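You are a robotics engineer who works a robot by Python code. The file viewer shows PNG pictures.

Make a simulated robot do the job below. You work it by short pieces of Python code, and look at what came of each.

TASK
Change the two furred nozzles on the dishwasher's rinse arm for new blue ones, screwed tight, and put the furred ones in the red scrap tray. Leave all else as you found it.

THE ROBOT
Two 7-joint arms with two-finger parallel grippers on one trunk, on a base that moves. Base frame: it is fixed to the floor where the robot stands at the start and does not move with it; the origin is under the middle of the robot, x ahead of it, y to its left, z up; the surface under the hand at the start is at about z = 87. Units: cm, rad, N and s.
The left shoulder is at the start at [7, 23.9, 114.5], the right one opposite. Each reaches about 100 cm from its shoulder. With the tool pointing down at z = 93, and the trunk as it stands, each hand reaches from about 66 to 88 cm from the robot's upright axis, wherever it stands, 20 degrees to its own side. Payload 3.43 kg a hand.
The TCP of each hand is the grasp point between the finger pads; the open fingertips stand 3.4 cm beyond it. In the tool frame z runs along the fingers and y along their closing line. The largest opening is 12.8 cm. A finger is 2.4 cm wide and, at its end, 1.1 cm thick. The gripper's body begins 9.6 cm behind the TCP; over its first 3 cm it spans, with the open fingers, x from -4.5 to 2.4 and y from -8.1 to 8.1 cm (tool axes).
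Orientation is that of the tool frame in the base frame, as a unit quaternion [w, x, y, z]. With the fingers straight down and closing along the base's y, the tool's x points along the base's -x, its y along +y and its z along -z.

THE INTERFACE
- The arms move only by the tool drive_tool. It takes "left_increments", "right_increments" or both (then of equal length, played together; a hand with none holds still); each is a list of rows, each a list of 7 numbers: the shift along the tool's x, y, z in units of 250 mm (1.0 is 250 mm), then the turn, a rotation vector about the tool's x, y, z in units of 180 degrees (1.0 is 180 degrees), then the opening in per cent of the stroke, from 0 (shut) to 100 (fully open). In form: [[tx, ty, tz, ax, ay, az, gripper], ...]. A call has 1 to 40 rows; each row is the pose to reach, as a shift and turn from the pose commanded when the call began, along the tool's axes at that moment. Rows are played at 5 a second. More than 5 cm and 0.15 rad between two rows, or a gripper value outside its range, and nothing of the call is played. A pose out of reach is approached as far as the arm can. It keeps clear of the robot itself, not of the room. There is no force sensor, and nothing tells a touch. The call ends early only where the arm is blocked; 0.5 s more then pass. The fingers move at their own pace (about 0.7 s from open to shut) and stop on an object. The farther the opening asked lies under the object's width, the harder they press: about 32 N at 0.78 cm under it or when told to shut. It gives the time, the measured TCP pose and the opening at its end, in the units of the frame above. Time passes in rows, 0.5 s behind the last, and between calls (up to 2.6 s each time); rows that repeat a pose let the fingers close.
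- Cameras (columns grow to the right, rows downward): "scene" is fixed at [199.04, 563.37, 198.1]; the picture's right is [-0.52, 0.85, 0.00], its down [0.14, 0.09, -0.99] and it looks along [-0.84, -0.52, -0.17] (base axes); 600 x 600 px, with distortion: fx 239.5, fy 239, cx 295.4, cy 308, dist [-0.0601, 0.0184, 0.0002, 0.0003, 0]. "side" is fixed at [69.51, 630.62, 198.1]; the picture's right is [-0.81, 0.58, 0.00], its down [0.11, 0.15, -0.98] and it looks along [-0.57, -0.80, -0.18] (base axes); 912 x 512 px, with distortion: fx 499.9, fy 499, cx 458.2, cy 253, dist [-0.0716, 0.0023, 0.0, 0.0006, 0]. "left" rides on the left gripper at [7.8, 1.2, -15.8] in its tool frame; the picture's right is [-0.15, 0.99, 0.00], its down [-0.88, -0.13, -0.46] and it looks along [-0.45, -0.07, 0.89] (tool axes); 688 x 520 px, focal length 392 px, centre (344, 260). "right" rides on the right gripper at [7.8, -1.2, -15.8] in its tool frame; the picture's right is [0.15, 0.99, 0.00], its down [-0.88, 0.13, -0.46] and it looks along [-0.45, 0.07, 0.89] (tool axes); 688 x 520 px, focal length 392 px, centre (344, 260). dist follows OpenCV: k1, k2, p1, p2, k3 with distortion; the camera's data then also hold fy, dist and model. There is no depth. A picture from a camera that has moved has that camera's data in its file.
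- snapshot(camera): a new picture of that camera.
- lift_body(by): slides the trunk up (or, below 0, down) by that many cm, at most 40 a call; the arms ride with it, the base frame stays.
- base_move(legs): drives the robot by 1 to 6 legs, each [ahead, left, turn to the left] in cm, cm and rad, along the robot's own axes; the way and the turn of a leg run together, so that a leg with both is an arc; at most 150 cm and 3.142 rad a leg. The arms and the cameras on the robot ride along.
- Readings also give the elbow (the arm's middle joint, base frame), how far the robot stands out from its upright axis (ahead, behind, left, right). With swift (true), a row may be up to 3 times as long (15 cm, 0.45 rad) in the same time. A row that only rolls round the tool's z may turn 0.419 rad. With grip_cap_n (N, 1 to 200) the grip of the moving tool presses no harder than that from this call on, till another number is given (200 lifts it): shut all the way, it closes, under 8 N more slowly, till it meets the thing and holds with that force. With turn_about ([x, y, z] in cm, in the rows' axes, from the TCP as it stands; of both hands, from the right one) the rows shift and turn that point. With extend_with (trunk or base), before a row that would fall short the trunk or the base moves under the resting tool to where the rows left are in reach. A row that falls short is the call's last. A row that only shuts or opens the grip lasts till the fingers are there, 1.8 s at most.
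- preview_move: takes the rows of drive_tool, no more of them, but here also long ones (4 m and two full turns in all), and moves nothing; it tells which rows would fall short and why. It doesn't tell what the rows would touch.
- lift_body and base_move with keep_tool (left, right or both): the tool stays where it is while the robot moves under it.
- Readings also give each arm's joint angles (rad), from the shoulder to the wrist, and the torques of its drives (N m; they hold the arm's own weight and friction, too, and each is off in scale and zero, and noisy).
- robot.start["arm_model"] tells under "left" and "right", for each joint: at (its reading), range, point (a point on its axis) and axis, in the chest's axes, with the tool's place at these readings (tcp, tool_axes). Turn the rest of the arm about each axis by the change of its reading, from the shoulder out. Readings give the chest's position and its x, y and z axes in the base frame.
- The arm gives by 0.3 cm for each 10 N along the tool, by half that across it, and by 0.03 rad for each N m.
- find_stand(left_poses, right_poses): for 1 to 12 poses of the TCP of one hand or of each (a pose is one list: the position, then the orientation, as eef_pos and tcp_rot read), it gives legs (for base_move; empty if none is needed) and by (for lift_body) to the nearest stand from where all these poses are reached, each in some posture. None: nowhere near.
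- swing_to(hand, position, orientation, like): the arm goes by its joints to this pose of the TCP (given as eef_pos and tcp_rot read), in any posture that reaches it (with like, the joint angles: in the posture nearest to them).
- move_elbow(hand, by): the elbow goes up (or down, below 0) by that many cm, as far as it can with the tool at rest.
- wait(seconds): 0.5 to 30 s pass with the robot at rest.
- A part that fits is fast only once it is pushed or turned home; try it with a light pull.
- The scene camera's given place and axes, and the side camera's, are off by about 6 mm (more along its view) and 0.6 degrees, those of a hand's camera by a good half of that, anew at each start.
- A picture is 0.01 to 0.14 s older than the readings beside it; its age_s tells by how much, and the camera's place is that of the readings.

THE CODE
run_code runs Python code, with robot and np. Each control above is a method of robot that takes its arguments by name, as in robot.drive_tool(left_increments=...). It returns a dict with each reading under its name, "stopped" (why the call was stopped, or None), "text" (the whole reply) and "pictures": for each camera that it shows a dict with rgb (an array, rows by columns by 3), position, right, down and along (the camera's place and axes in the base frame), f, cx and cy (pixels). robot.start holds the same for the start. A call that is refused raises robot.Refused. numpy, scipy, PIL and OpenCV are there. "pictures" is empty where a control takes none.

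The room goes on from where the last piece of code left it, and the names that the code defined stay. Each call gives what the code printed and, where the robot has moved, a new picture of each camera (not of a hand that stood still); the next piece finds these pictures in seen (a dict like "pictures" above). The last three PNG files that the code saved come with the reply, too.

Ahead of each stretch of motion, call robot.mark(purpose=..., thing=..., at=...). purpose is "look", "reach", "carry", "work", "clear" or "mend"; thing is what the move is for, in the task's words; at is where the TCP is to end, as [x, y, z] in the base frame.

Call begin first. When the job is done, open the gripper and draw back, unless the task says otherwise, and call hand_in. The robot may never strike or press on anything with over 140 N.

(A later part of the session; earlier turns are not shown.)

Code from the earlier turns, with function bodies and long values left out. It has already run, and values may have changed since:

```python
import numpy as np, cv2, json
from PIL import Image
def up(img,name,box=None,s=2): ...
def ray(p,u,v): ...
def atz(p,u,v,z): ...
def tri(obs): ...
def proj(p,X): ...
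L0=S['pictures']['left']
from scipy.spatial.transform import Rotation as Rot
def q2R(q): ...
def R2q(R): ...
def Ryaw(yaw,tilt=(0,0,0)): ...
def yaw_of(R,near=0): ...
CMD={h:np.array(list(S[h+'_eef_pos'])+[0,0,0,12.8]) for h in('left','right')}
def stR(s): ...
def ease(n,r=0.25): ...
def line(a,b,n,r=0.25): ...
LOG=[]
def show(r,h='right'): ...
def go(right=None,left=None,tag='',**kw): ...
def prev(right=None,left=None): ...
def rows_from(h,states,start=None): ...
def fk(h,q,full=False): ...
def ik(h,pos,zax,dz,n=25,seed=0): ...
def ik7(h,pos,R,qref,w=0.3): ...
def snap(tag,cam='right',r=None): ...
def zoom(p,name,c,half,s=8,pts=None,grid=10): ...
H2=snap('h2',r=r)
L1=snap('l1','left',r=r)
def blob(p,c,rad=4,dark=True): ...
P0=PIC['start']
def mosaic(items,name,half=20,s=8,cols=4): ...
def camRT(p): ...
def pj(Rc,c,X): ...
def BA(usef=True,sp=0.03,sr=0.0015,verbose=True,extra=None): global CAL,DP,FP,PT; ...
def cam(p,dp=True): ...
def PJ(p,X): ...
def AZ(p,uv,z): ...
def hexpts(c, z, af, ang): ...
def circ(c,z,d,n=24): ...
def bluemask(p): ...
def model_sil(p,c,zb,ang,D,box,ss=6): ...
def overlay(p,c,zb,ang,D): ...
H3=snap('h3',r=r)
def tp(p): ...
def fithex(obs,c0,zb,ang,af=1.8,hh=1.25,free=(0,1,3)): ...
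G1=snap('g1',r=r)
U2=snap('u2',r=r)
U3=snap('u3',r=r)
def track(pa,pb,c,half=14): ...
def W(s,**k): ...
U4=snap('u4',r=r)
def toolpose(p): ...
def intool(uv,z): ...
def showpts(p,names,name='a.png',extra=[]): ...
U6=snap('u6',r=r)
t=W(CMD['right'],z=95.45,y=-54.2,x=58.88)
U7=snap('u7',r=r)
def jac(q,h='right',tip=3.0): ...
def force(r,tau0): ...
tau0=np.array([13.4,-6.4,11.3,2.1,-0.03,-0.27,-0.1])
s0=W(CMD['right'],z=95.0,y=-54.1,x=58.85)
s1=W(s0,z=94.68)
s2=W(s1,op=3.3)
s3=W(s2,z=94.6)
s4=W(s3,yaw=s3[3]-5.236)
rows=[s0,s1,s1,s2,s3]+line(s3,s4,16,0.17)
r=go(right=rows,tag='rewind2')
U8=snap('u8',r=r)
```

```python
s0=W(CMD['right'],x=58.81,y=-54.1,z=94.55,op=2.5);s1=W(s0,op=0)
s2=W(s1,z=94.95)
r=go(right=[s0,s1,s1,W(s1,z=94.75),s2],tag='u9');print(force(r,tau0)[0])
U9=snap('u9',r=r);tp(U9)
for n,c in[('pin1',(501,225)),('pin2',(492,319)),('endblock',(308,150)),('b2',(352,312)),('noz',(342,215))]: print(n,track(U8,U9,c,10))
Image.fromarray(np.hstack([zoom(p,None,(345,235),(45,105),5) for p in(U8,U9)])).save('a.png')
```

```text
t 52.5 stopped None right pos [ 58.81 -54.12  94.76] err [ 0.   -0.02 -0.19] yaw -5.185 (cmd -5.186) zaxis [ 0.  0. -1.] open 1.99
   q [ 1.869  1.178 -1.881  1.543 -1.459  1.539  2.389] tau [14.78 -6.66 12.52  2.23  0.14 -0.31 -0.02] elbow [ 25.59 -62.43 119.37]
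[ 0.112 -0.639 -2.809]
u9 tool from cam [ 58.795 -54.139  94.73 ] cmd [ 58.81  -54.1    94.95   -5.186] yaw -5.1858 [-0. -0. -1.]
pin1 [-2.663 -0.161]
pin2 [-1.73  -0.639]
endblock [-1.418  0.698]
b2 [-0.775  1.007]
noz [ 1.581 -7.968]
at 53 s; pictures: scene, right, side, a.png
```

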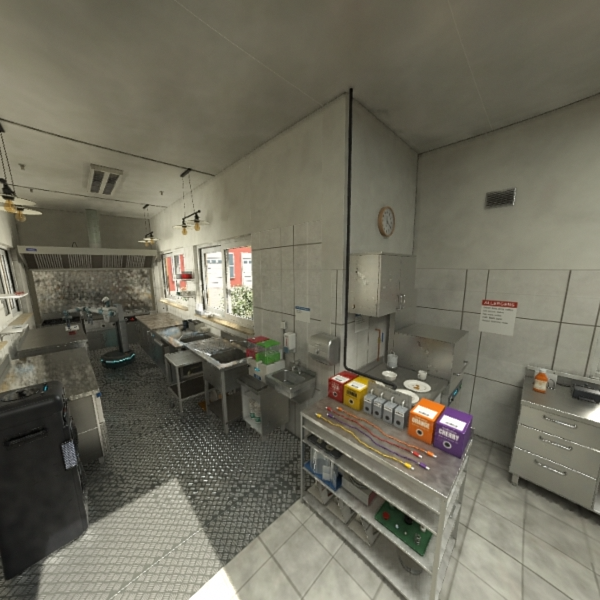

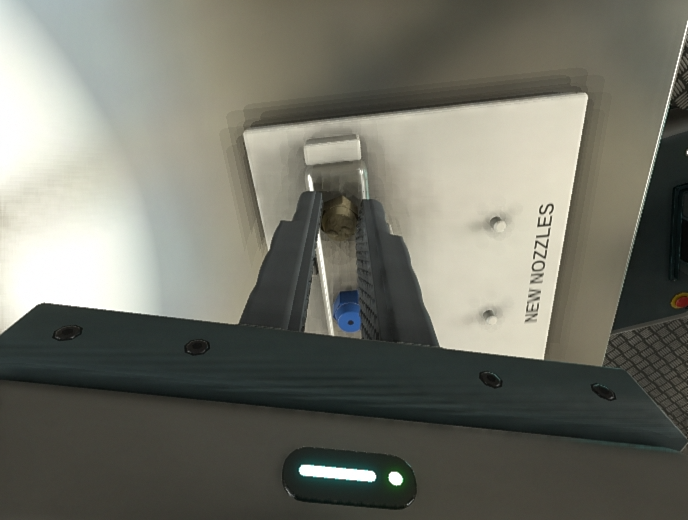

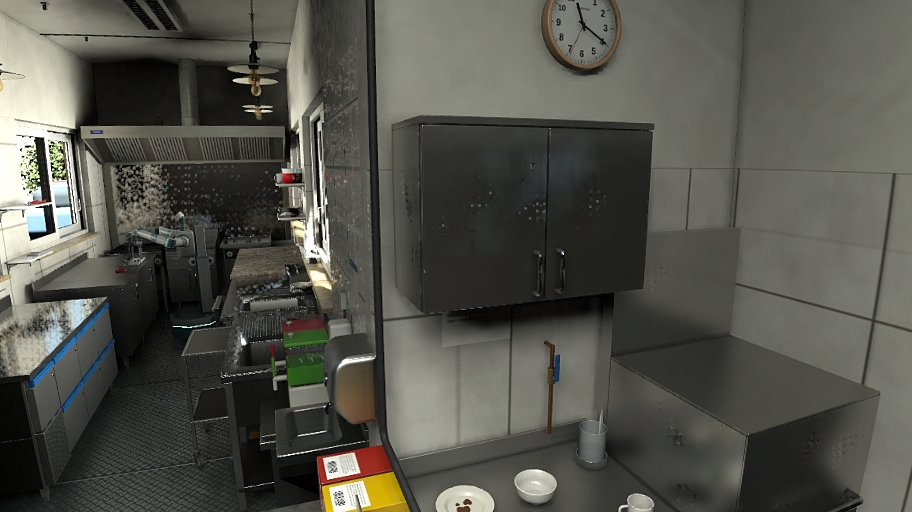

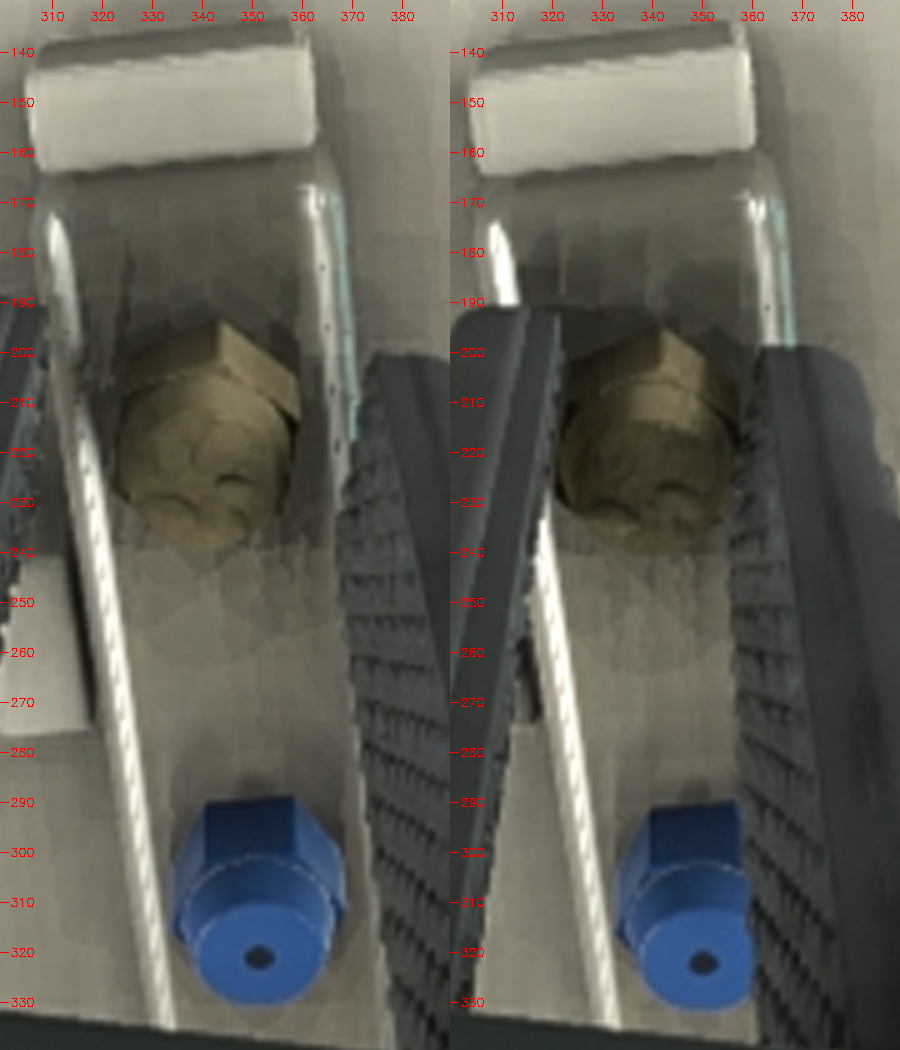

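```python
s1=CMD['right'];s2=W(s1,yaw=0.05,z=95.15,x=58.85,y=-54.06)
r=go(right=line(s1,s2,40,0.1),tag='u10');print(force(r,tau0)[0])
U10=snap('u10',r=r);tp(U10)
for ref in (U2,U6,U7):
  print(ref['tag'],[(n,np.round(track(ref,U10,c),1)) for n,c in[('pin1',(461,54)),('pin2',(574,114)),('block',(408,187)),('b2',(440,262)),('b3',(532,299)),('hub',(617,330)),('noz',(340,215))]])
Image.fromarray(np.vstack([zoom(p,None,(380,225),(110,60),5) for p in(U7,U10)])).save('a.png')
```

```text
t 60.8 stopped None right pos [ 58.82 -54.06  95.15] err [-0.03  0.    0.  ] yaw 0.046 (cmd 0.050) zaxis [-0.002 -0.004 -1.   ] open 1.99
   q [ 1.791  1.183 -1.765  1.541 -1.492  1.583 -2.84 ] tau [14.46 -5.15 12.57  2.57  0.35 -0.24 -0.12] elbow [ 25.84 -62.34 118.38]
[ 0.783 -1.08  -2.485]
u10 tool from cam [ 58.833 -54.075  95.038] cmd [ 58.85 -54.06  95.15   0.05] yaw 0.0457 [-0.003 -0.003 -1.   ]
u2 [('pin1', array([-3.5, -0.6])), ('pin2', array([-5.2, -2.1])), ('block', array([-0.1, -1.9])), ('b2', array([-1.1, -4.1])), ('b3', array([-2.4, -4.6])), ('hub', array([-3.7, -5.4])), ('noz', array([ 0.1, -1.7]))]
u6 [('pin1', array([-4.9, -0.7])), ('pin2', array([-3.3, -2.4])), ('block', array([-0.8, -0.3])), ('b2', array([ 0.7, -0.9])), ('b3', array([ 1.7, -1.5])), ('hub', array([ 2.9, -2.2])), ('noz', array([-0.1,  0.6]))]
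u7 [('pin1', array([-3. , -2.3])), ('pin2', array([-0.6, -3.4])), ('block', array([-1.2, -0.5])), ('b2', array([ 0.7, -1.1])), ('b3', array([ 2. , -1.9])), ('hub', array([ 3.6, -2.6])), ('noz', array([-0.1,  0.6]))]
at 61 s; pictures: scene, right, side, a.png
```

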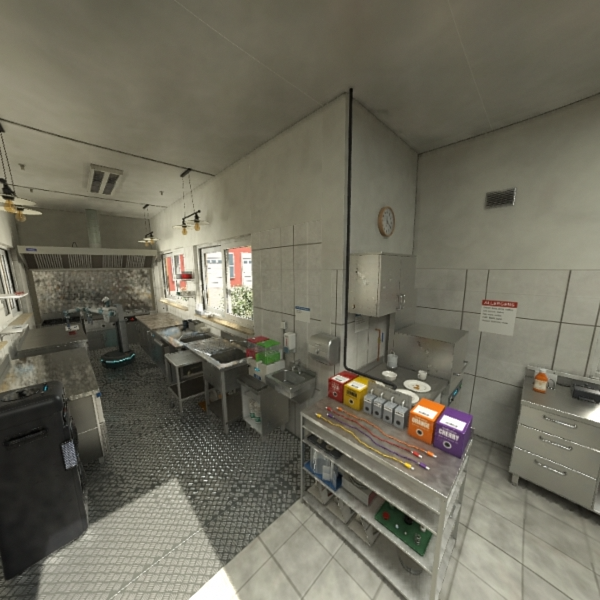

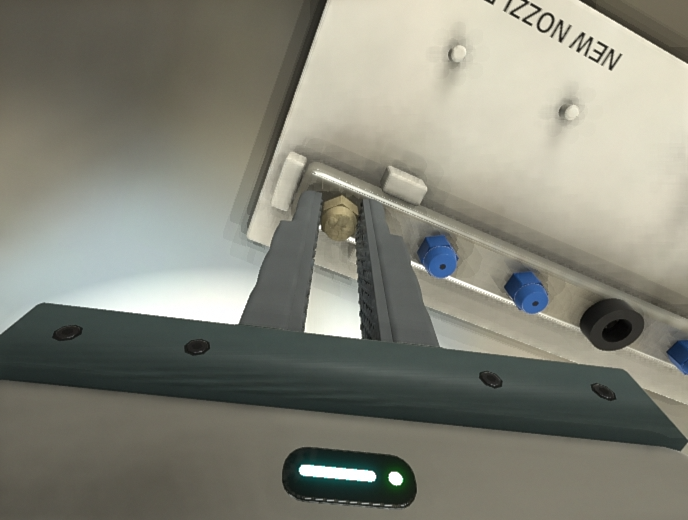

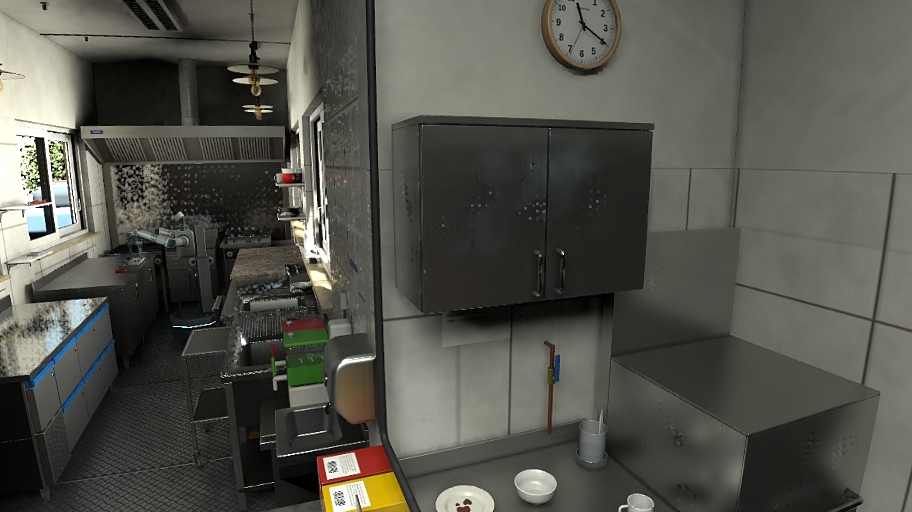

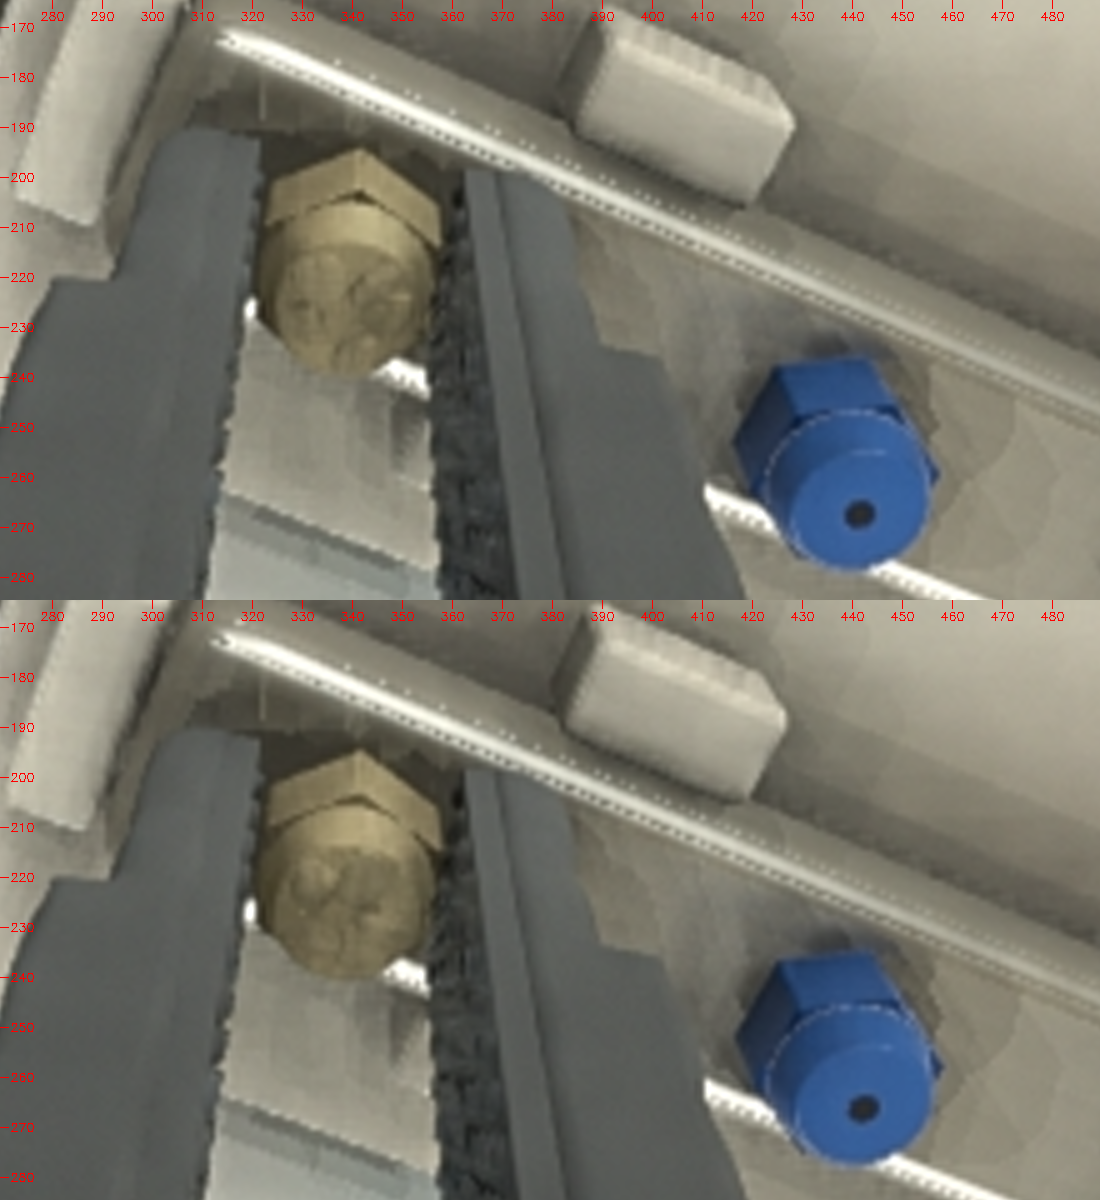

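```python
t=W(CMD['right'],z=95.5)
r=go(right=line(CMD['right'],t,2,0),tag='pull3');print(force(r,tau0)[0])
U11=snap('u11',r=r);tp(U11)
print([(n,np.round(track(U10,U11,c),1)) for n,c in[('pin1',(458,54)),('pin2',(570,112)),('block',(406,185)),('b2',(439,258)),('b3',(530,295)),('hub',(613,325)),('noz',(340,215))]])
Image.fromarray(np.vstack([zoom(p,None,(380,225),(110,60),5) for p in(U10,U11)])).save('a.png')
```

```text
t 61.7 stopped None right pos [ 58.98 -53.96  95.38] err [ 0.13  0.1  -0.12] yaw 0.048 (cmd 0.050) zaxis [-0.002 -0.008 -1.   ] open 1.99
   q [ 1.796  1.183 -1.763  1.543 -1.494  1.592 -2.836] tau [15.53 -4.09 12.68  2.78 -0.02 -0.12 -0.08] elbow [ 25.89 -62.5  118.36]
[ 0.863  0.228 -3.921]
u11 tool from cam [ 58.986 -54.016  95.437] cmd [ 58.85 -54.06  95.5    0.05] yaw 0.0475 [-0.002 -0.007 -1.   ]
[('pin1', array([-1.3,  1. ])), ('pin2', array([-3.4,  0.7])), ('block', array([-2.1, -2.4])), ('b2', array([-0.3,  0.1])), ('b3', array([-1.4,  0.3])), ('hub', array([-2.3,  0.5])), ('noz', array([-0.1,  0. ]))]
at 62 s; pictures: scene, right, side, a.png
```

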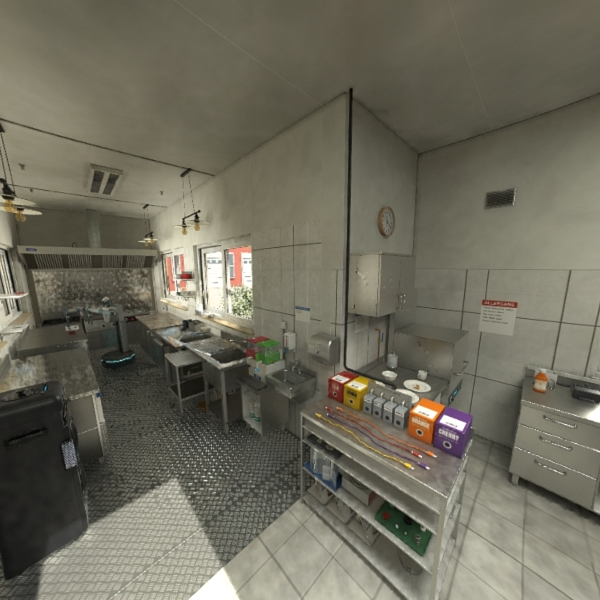

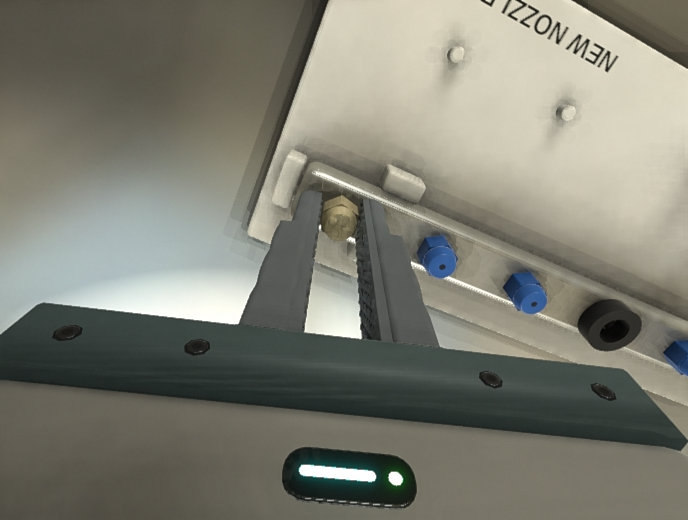

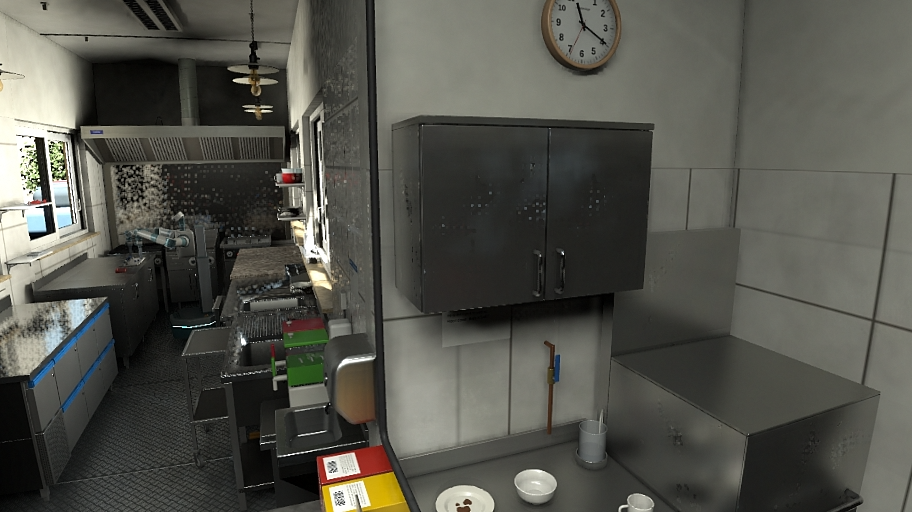

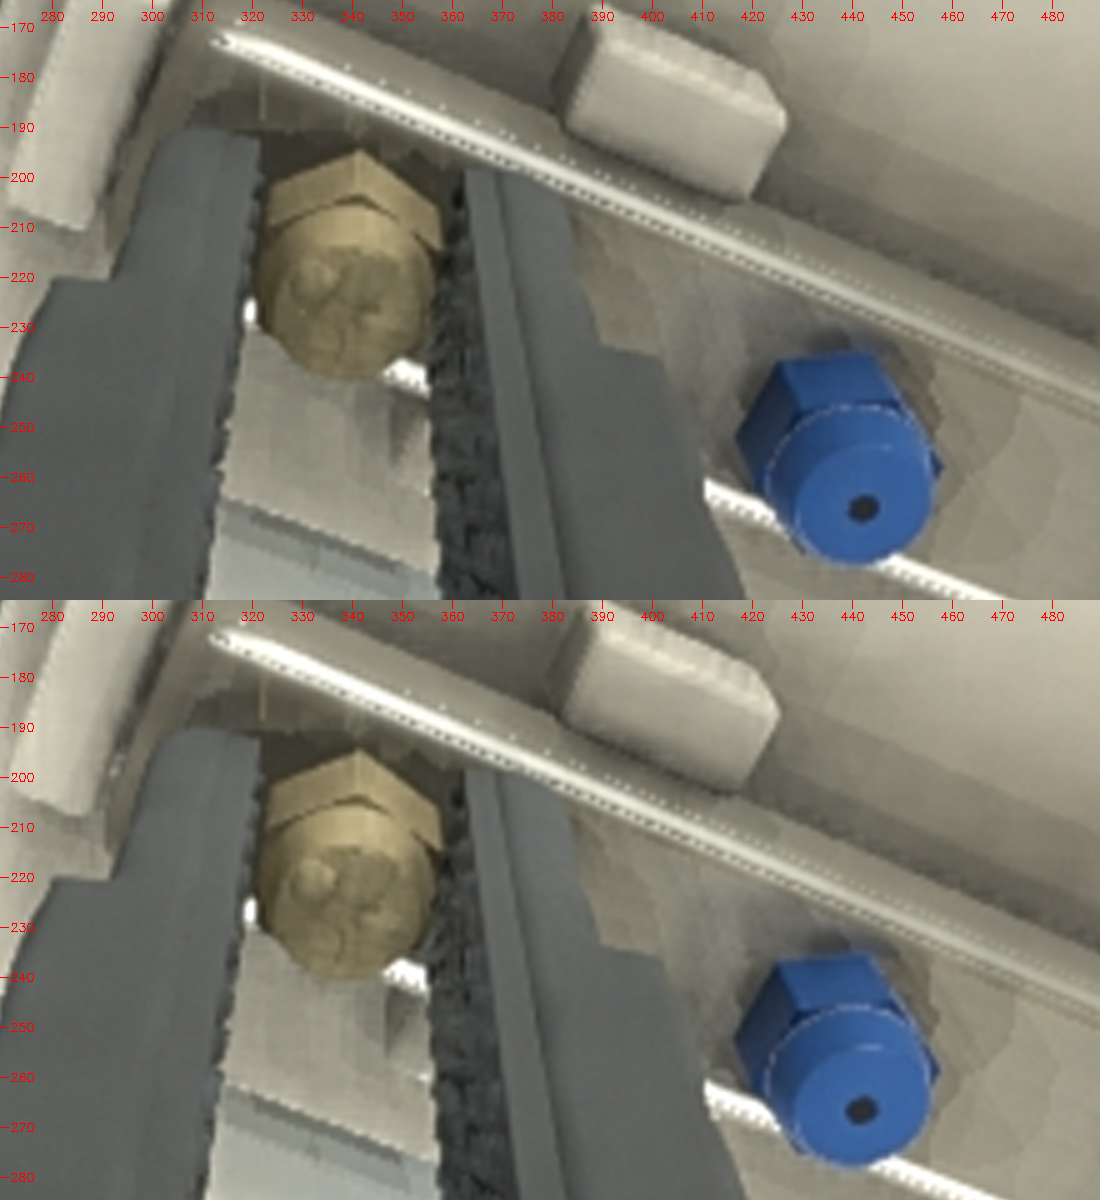

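```python
from scipy.ndimage import map_coordinates
def gray(p): return np.asarray(p['rgb']).astype(float).mean(2)
def colpeak(p,x,y0,y1):
    g=gray(p)[y0:y1,x];w=np.clip(g-0.5*(g.max()+np.median(g)),0,None);return y0+(w*np.arange(len(g))).sum()/w.sum()
def coledge(p,x,y0,y1,sgn=1,ch=None):
    im=np.asarray(p['rgb']).astype(float);g=(im[...,0]-im[...,2] if ch else im.mean(2))[y0:y1,x];d=sgn*np.diff(g);k=np.argmax(d);a=max(k-2,0);w=np.clip(d[a:k+3],0,None)**2
    return y0+0.5+(w*np.arange(a,a+len(w))).sum()/w.sum()
for p in(U2,U3,U6,U7,U10,U11):
    ne=np.mean([colpeak(p,x,int(184+(x-340)*0.47)-10,int(184+(x-340)*0.47)+6) for x in range(328,352)])
    fe=np.mean([colpeak(p,x,232,250) for x in range(350,355)])
    f1=np.mean([coledge(p,x,191,206) for x in range(330,339)]);f2=np.mean([coledge(p,x,192,208) for x in range(344,351)])
    top=np.mean([coledge(p,x,234,248,-1,1) for x in range(333,342)])
    print(p['tag'],'near edge %.2f far edge %.2f width %.2f | foot %.2f %.2f top %.2f | foot-mid %.2f top-mid %.2f'%(ne,fe,fe-ne,f1,f2,top,(f1+f2)/2-(ne+fe)/2,top-(ne+fe)/2))
Image.fromarray(np.hstack([zoom(p,None,(338,210),(28,45),8) for p in(U2,U6,U10)])).save('a.png')
Image.fromarray(np.hstack([zoom(p,None,(338,200),(36,50),6) for p in(G1,U4,U8)])).save('b.png')
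```

```text
u2 near edge 184.12 far edge 242.67 width 58.55 | foot 199.12 200.20 top 242.32 | foot-mid -13.73 top-mid 28.92
u3 near edge 184.09 far edge 242.83 width 58.74 | foot 199.14 200.18 top 242.25 | foot-mid -13.80 top-mid 28.79
u6 near edge 181.40 far edge 239.61 width 58.21 | foot 197.04 200.73 top 239.26 | foot-mid -11.62 top-mid 28.76
u7 near edge 181.35 far edge 239.63 width 58.28 | foot 197.03 200.71 top 239.57 | foot-mid -11.62 top-mid 29.08
u10 near edge 181.53 far edge 239.33 width 57.81 | foot 197.58 200.01 top 240.12 | foot-mid -11.64 top-mid 29.69
u11 near edge 181.47 far edge 239.35 width 57.88 | foot 197.55 201.33 top 240.30 | foot-mid -10.97 top-mid 29.89
at 62 s; pictures: a.png, b.png
```

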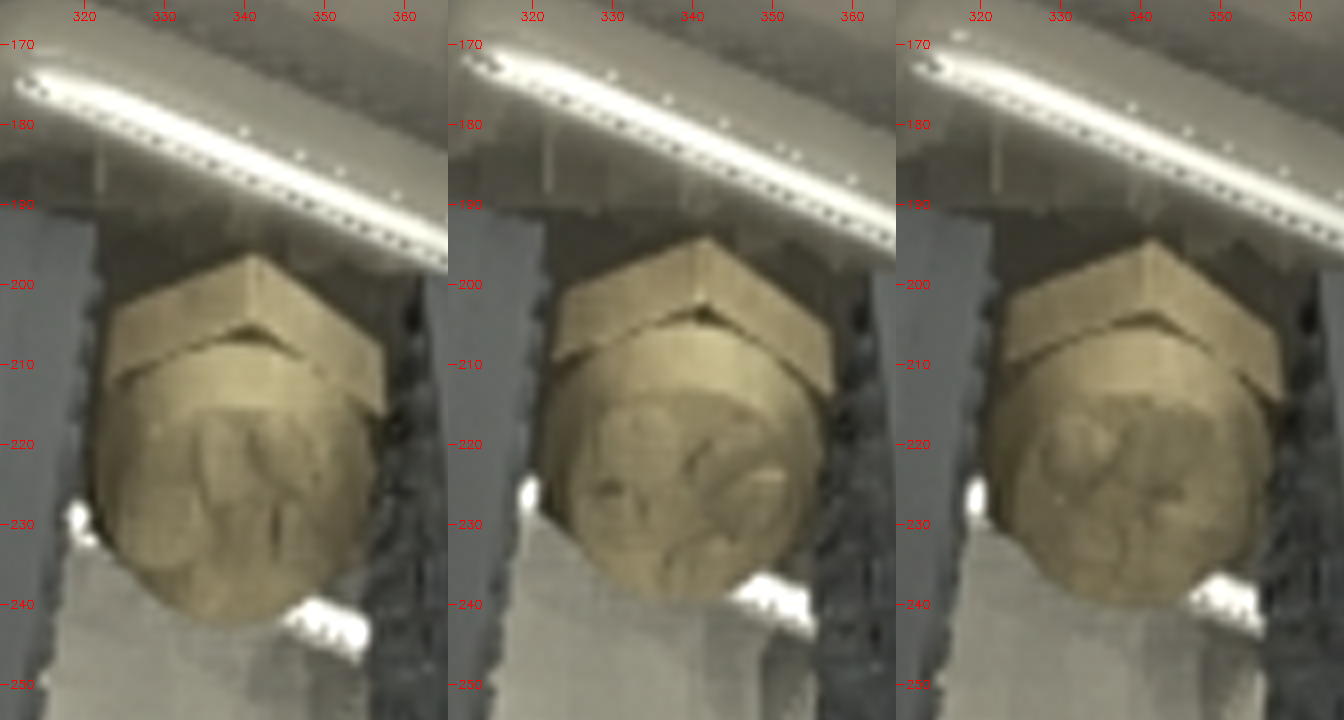

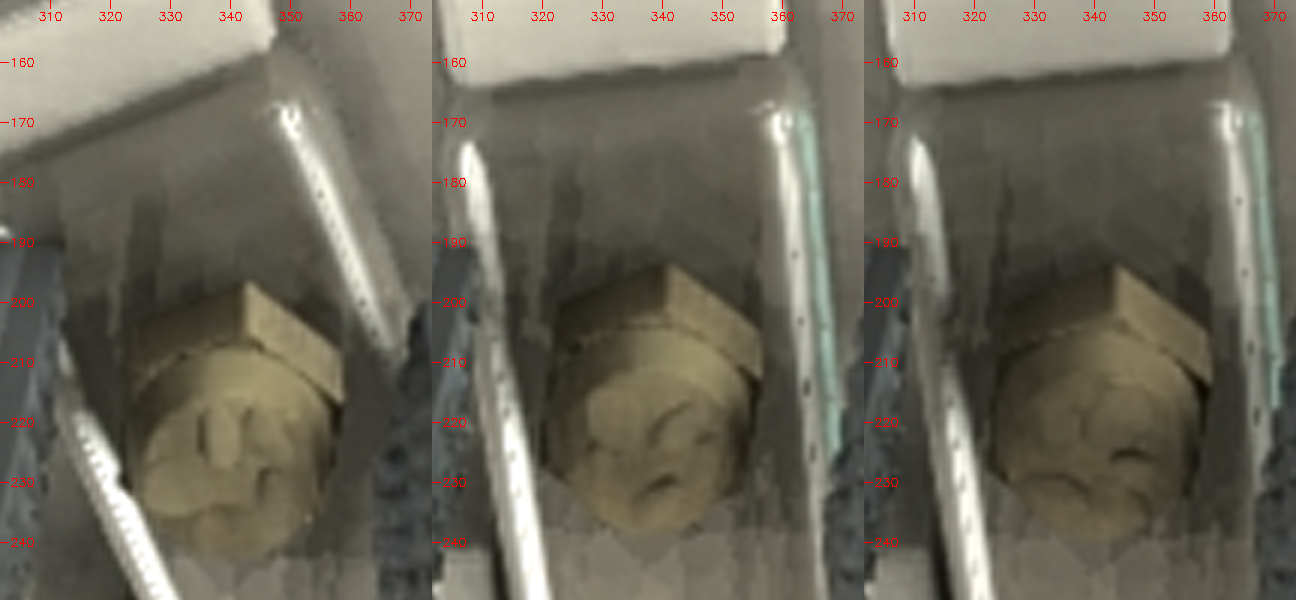

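```python
def rewind(zdown,xy,dyaw,zg=None,tag=''):
    c=CMD['right'];zg=zdown if zg is None else zg
    s1=W(c,z=zdown,x=xy[0],y=xy[1]);s0=(c+s1)/2;s2=W(s1,op=3.3);s3=W(s2,z=zg);s4=W(s3,yaw=s3[3]+dyaw)
    rows=[s0,s1,s2]+([s3] if abs(zg-zdown)>1e-6 else [])+line(s3,s4,16,0.17)
    return rows
def stroke(start,lift,dyaw,n=18):
    s1=W(start,op=0);s2=W(s1,z=s1[2]+lift);s3=W(s2,yaw=s2[3]+dyaw)
    return [start,s1,s1]+([s2] if lift else [])+line(s2,s3,n,0.2)
rw=rewind(94.62,(58.83,-54.09),-5.236)
r=go(right=rw,tag='rewind3')
U12=snap('u12',r=r)
r=go(right=stroke(CMD['right'],0.55,5.236)[1:],tag='u13');print(force(r,tau0)[0])
U13=snap('u13',r=r);tp(U13)
def rel(p):
    ne=np.mean([colpeak(p,x,int(184+(x-340)*0.47)-14,int(184+(x-340)*0.47)+6) for x in range(328,352)])
    f1=np.mean([coledge(p,x,191,206) for x in range(330,339)])
    print(p['tag'],'near edge %.2f foot %.2f diff %.2f'%(ne,f1,f1-ne),'b2',blob(p,(442,266),5))
for p in (U2,U6,U10,U13): rel(p)
Image.fromarray(np.hstack([zoom(p,None,(338,210),(28,45),8) for p in(U12,U10,U13)])).save('a.png')
```

```text
t 66.2 stopped None right pos [ 58.88 -54.03  94.64] err [0.05 0.06 0.02] yaw -5.189 (cmd -5.186) zaxis [-0.     0.004 -1.   ] open 3.31
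   q [ 1.862  1.18  -1.874  1.541 -1.459  1.538  2.389] tau [12.94 -6.28 11.39  2.03  0.11 -0.25 -0.17] elbow [ 25.47 -62.36 119.07]
t 71.0 stopped None right pos [ 58.72 -54.15  95.24] err [-0.11 -0.06  0.07] yaw 0.050 (cmd 0.050) zaxis [-0.002 -0.    -1.   ] open 1.95
   q [ 1.819  1.183 -1.792  1.538 -1.48   1.581 -2.85 ] tau [13.41 -5.28 11.47  2.25 -0.02 -0.16 -0.08] elbow [ 25.84 -62.33 118.31]
[ 0.507  0.191 -0.235]
u13 tool from cam [ 58.788 -54.181  95.216] cmd [ 58.83 -54.09  95.17   0.05] yaw 0.0504 [-0.001 -0.001 -1.   ]
u2 near edge 184.16 foot 199.12 diff 14.96 b2 [443.58  270.646]
u6 near edge 181.43 foot 197.04 diff 15.61 b2 [441.614 267.221]
u10 near edge 181.55 foot 197.58 diff 16.03 b2 [442.283 266.285]
u13 near edge 180.15 foot 199.17 diff 19.01 b2 [439.305 263.366]
at 71 s; pictures: scene, side, a.png
```

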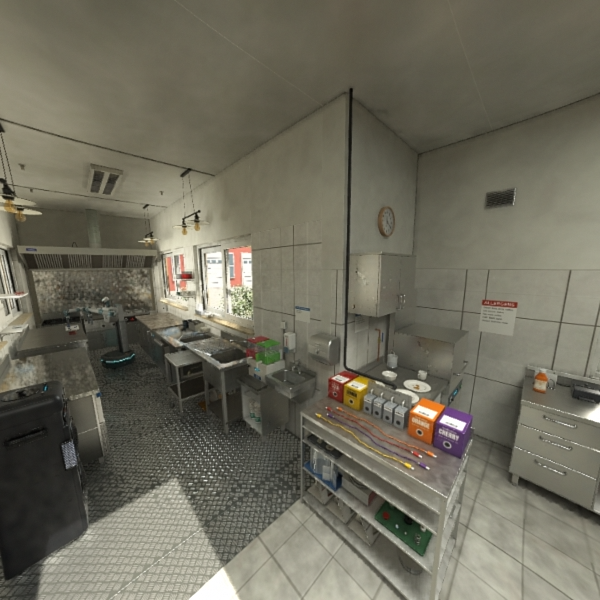

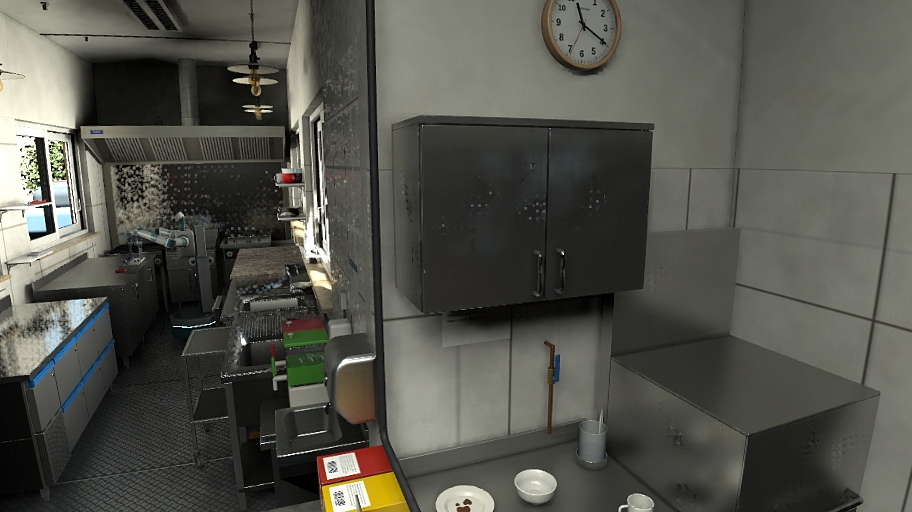

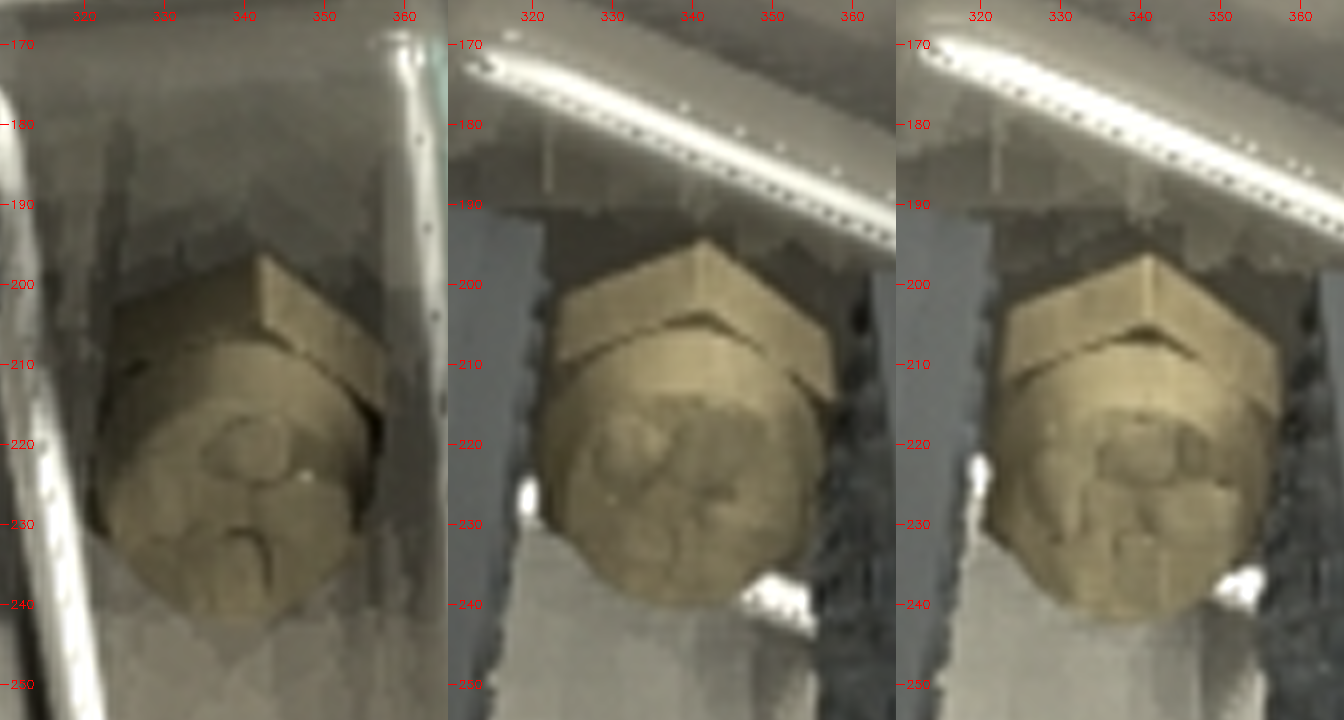

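```python
zoom(L1,'a.png',(328,300),(80,60),7)
print(tri([(L0,683,213),(L1,387.5,278)]),tri([(L0,647,296),(L1,381,344)]))
for z in(89.5,90.5): print(z,[atz(L1,u,v,z) for u,v in[(267,274),(388,277),(382,345),(270,343)]])
def spline(keys,ns):
    # keys: states; ns: rows per segment; smooth pchip with zero end speed
    from scipy.interpolate import CubicHermiteSpline,PchipInterpolator
    K=np.array(keys,float);T=np.r_[0,np.cumsum(ns)]
    d=PchipInterpolator(T,K).derivative()(T);d[0]=0;d[-1]=0
    return list(CubicHermiteSpline(T,K,d)(np.arange(1,T[-1]+1)))
def steps(states,h='right'):
    s=np.vstack([CMD[h]]+list(states));d=np.linalg.norm(np.diff(s[:,:3],axis=0),axis=1)
    a=[Rot.from_matrix(stR(s[i]).T@stR(s[i+1])).magnitude() for i in range(len(s)-1)]
    print('rows',len(states),'max step %.2f cm %.3f rad'%(d.max(),max(a)))
c=CMD['right']
for tl in[(0,0),(0.08,-0.13),(0.12,-0.2)]:
    path=spline([c,W(c,z=98),W(c,x=60.5,y=-44,z=101),W(c,x=68,y=4,z=100.5,yaw=0.1,tx=tl[0],ty=tl[1]),W(c,x=70.3,y=14.3,z=98,yaw=0.1,tx=tl[0],ty=tl[1])],[4,5,14,5])
    steps(path);prev(right=path+[W(path[-1],z=92)])
```

```text
(array([68.251, 21.597, 89.536]), [0.248, 0.248]) (array([76.422, 20.129, 89.567]), [0.13, 0.13])
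89.5 [array([66.364,  9.952, 89.5  ]), array([68.452, 21.686, 89.5  ]), array([76.797, 20.23 , 89.5  ]), array([74.736,  8.274, 89.5  ])]
90.5 [array([65.848, 10.254, 90.5  ]), array([67.874, 21.639, 90.5  ]), array([75.971, 20.226, 90.5  ]), array([73.972,  8.625, 90.5  ])]
rows 28 max step 3.95 cm 0.005 rad
every row is in reach
rows 28 max step 3.95 cm 0.017 rad
every row is in reach
rows 28 max step 3.95 cm 0.025 rad
every row is in reach
at 71 s; pictures: scene, side, a.png
```

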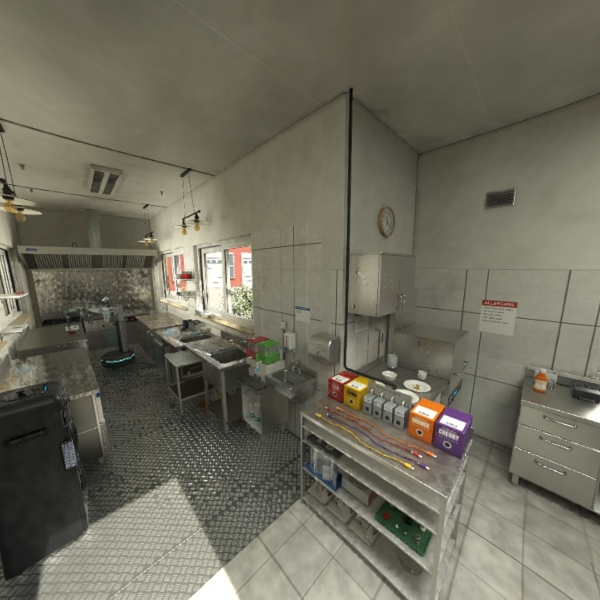

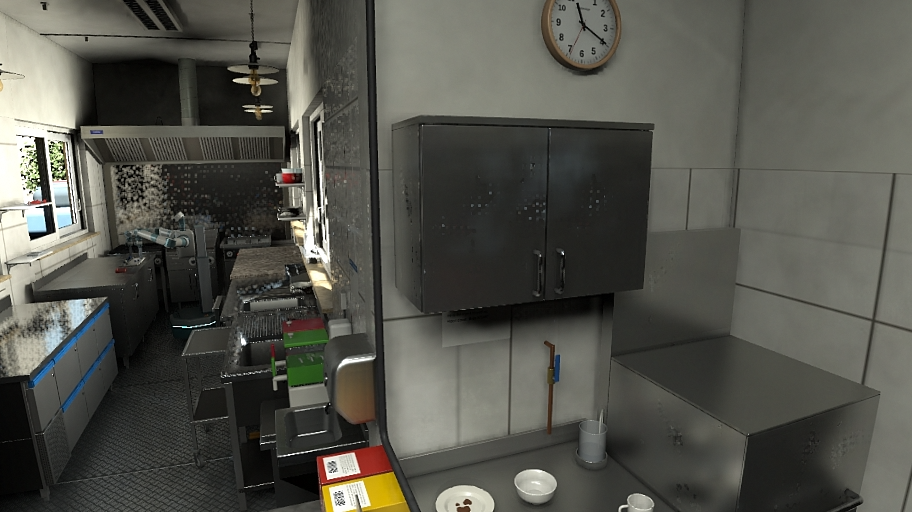

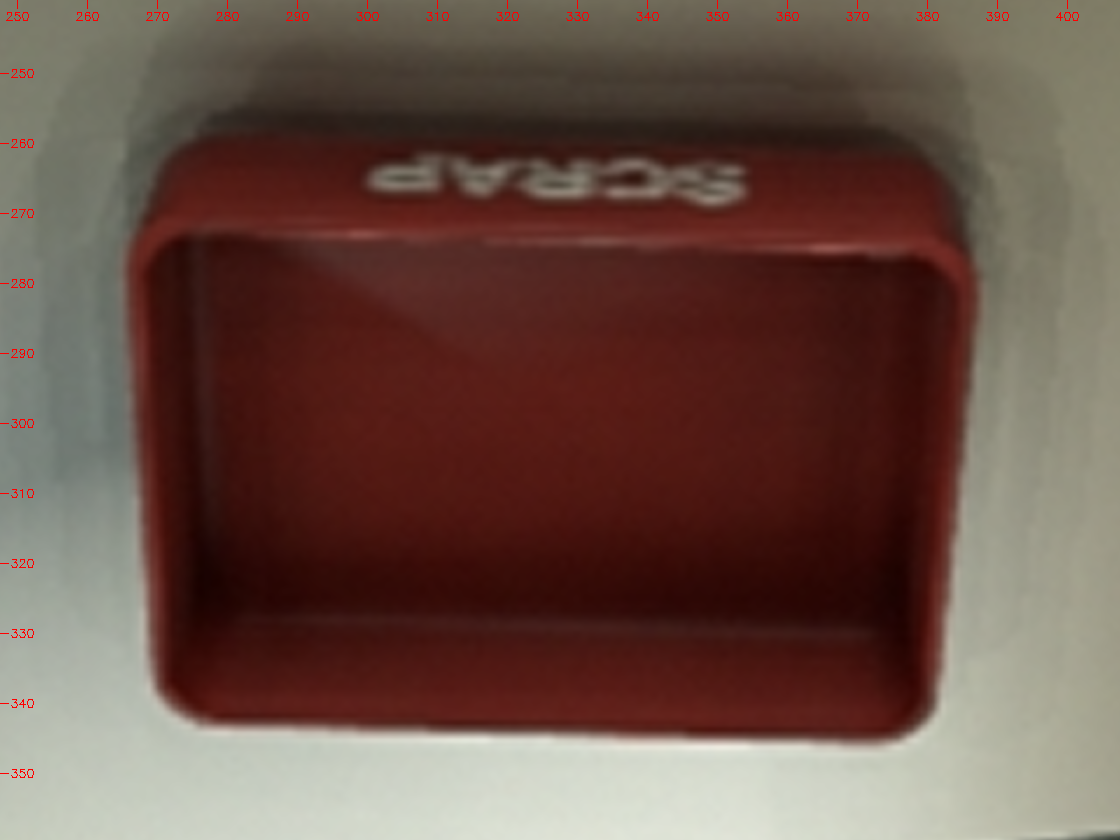

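```python
c=CMD['right'];tl=(0.05,-0.08)
robot.mark(purpose='carry',thing='furred nozzle to the red scrap tray',at=[72.5,15.5,91.6])
path=spline([c,W(c,z=98),W(c,x=60.5,y=-44,z=101),W(c,x=69,y=4,z=100.5,yaw=0.0,tx=tl[0],ty=tl[1]),W(c,x=72,y=15.2,z=97.5,yaw=-0.1,tx=tl[0],ty=tl[1])],[4,5,14,6])
steps(path);pr=prev(right=path+[W(path[-1],z=91.5,x=72.6)])
if 'every row' in pr['text']:
    r=go(right=path,tag='tray1')
    T1=snap('t1',r=r);tp(T1)
    zoom(T1,'a.png',(340,200),(140,110),4)
```

```text
rows 29 max step 4.00 cm 0.023 rad
every row is in reach
t 78.2 stopped None right pos [72.15 15.19 97.45] err [ 0.15 -0.01 -0.05] yaw -0.094 (cmd -0.100) zaxis [ 0.08   0.052 -0.995] open 1.95
   q [ 1.719 -0.197 -1.676  0.777 -1.415  1.487 -2.075] tau [22.11  0.9   7.62  1.54  0.07 -0.36 -0.17] elbow [ 47.89 -12.58 120.7 ]
t1 tool from cam [72.126 15.151 97.413] cmd [72.  15.2 97.5 -0.1] yaw -0.0944 [ 0.081  0.052 -0.995]
at 78 s; pictures: scene, right, side, a.png
```

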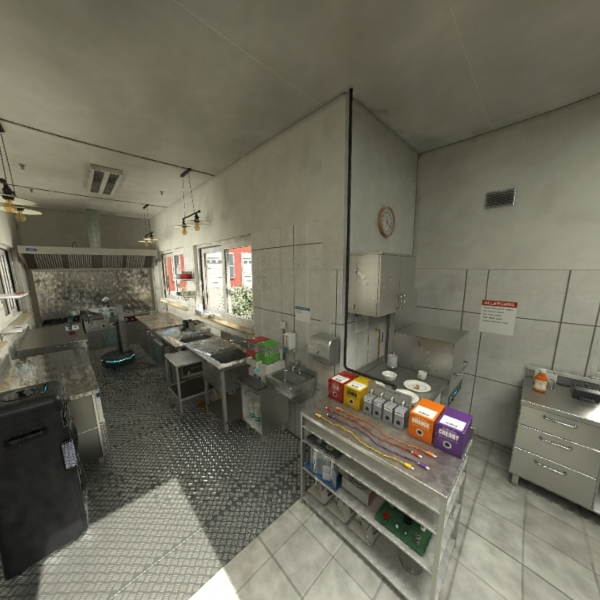

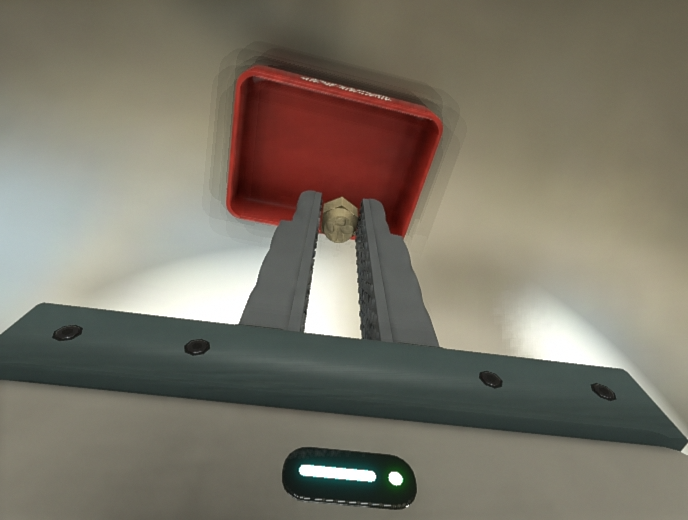

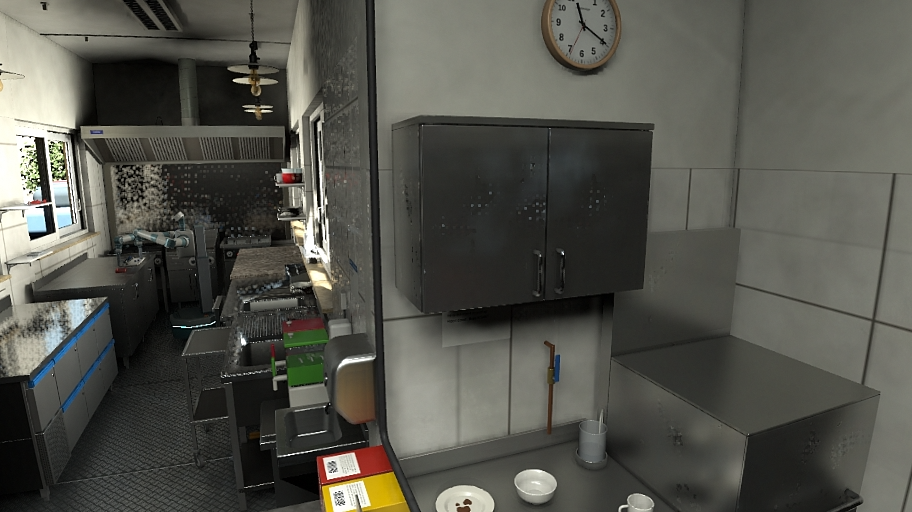

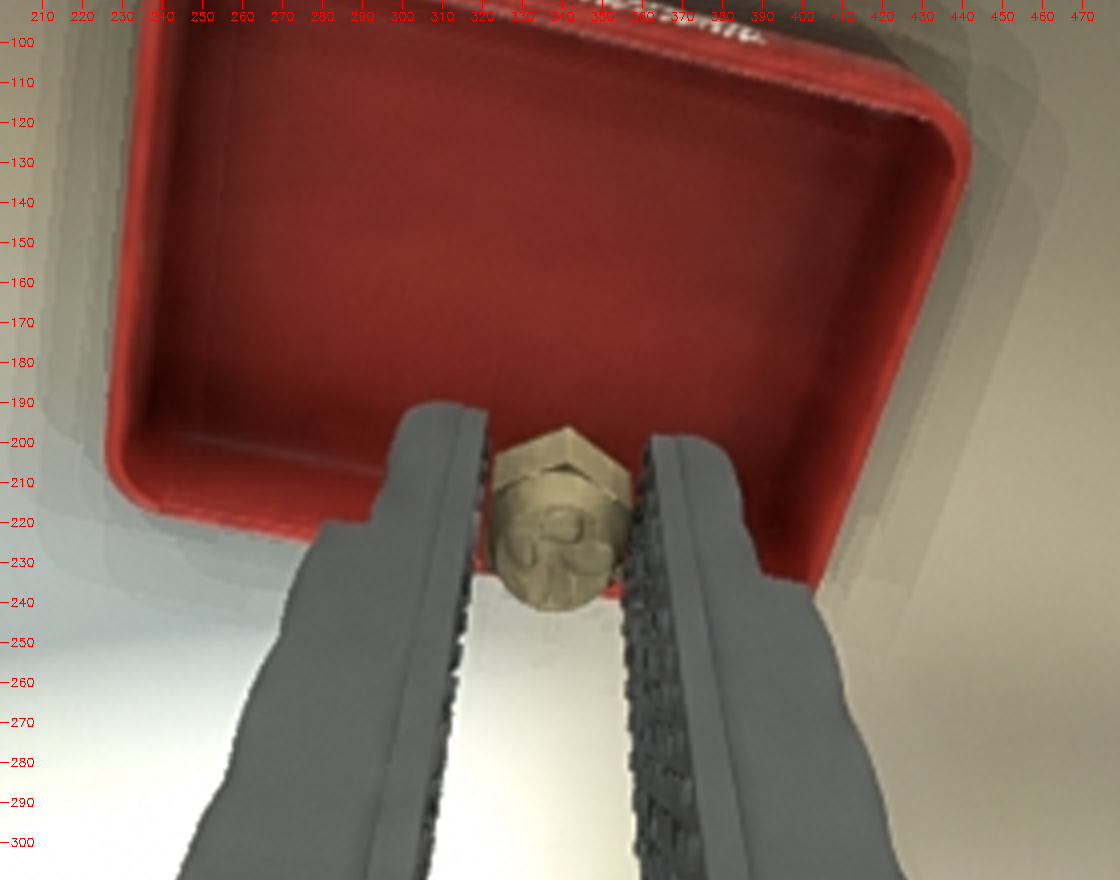

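```python
for z in(89.5,90,90.5):
    P=np.array([AZ(T1,uv,z) for uv in[(236,66),(447,117),(224.5,215)]]);print(z,P,np.linalg.norm(P[1]-P[0]),np.linalg.norm(P[2]-P[0]),(P[1]+P[2])/2)
# new nozzles: hex corners
on1=[(H2,0,(124.3,272)),(H2,0,(135.8,274.5)),(H2,0,(141,283.7)),(H2,1,(128,298)),(H3,0,(555,334.8)),(H3,0,(543,340.8)),(H3,0,(541.3,350)),(P0,0,(428.5,261.4)),(P0,0,(419,265.2))]
on2=[(H2,0,(78.7,242.5)),(H2,0,(89.5,250.7)),(H2,0,(89.5,260.8)),(H2,1,(58.3,252.3)),(H2,1,(80,267.8)),(P0,0,(443,293.6)),(P0,0,(451.8,294.8)),(P0,0,(436.4,299.8))]
xn1=fithex(on1,PT['n1'],88.2,-0.0,1.8,1.25,free=(0,1,2,3));xn2=fithex(on2,PT['n2'],88.2,-0.45,1.8,1.25,free=(0,1,2,3))
D=[1.8,1.25,1.55,2.1]
mosaic([(p,PJ(p,[x[0],x[1],89.2])[0],overlay(p,x,x[2],x[3],D)) for p,x in[(H2,xn1),(H3,xn1),(P0,xn1),(H2,xn2),(P0,xn2)]],'a.png',half=22,s=9,cols=3)
```

```text
89.5 [[65.854  9.715 89.5  ]
 [68.028 21.629 89.5  ]
 [74.669  8.131 89.5  ]] 12.11017132321814 8.95606206050975 [71.349 14.88  89.5  ]
90 [[65.799  9.812 90.   ]
 [67.926 21.471 90.   ]
 [74.426  8.26  90.   ]] 11.852057892093658 8.765174595245739 [71.176 14.866 90.   ]
90.5 [[65.743  9.908 90.5  ]
 [67.825 21.313 90.5  ]
 [74.182  8.39  90.5  ]] 11.593944460969176 8.574287129981743 [71.003 14.852 90.5  ]
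hex [ 52.179 -33.311  88.401   0.014   1.8     1.25 ] res [-0.4 -0.8  0.2 -0.4  0.3  0.2  0.2  0.1  0.4 -0.1  0.1 -0.1  0.1  0.6
 -0.   0.1 -0.  -0.3]
hex [ 55.698 -30.263  88.368  -0.516   1.8     1.25 ] res [-0.2  0.3 -0.1  0.1 -0.1  0.2 -0.2 -0.6  0.9  0.  -0.   0.1  0.4 -0.
 -0.   0.2]
at 78 s; pictures: a.png
```

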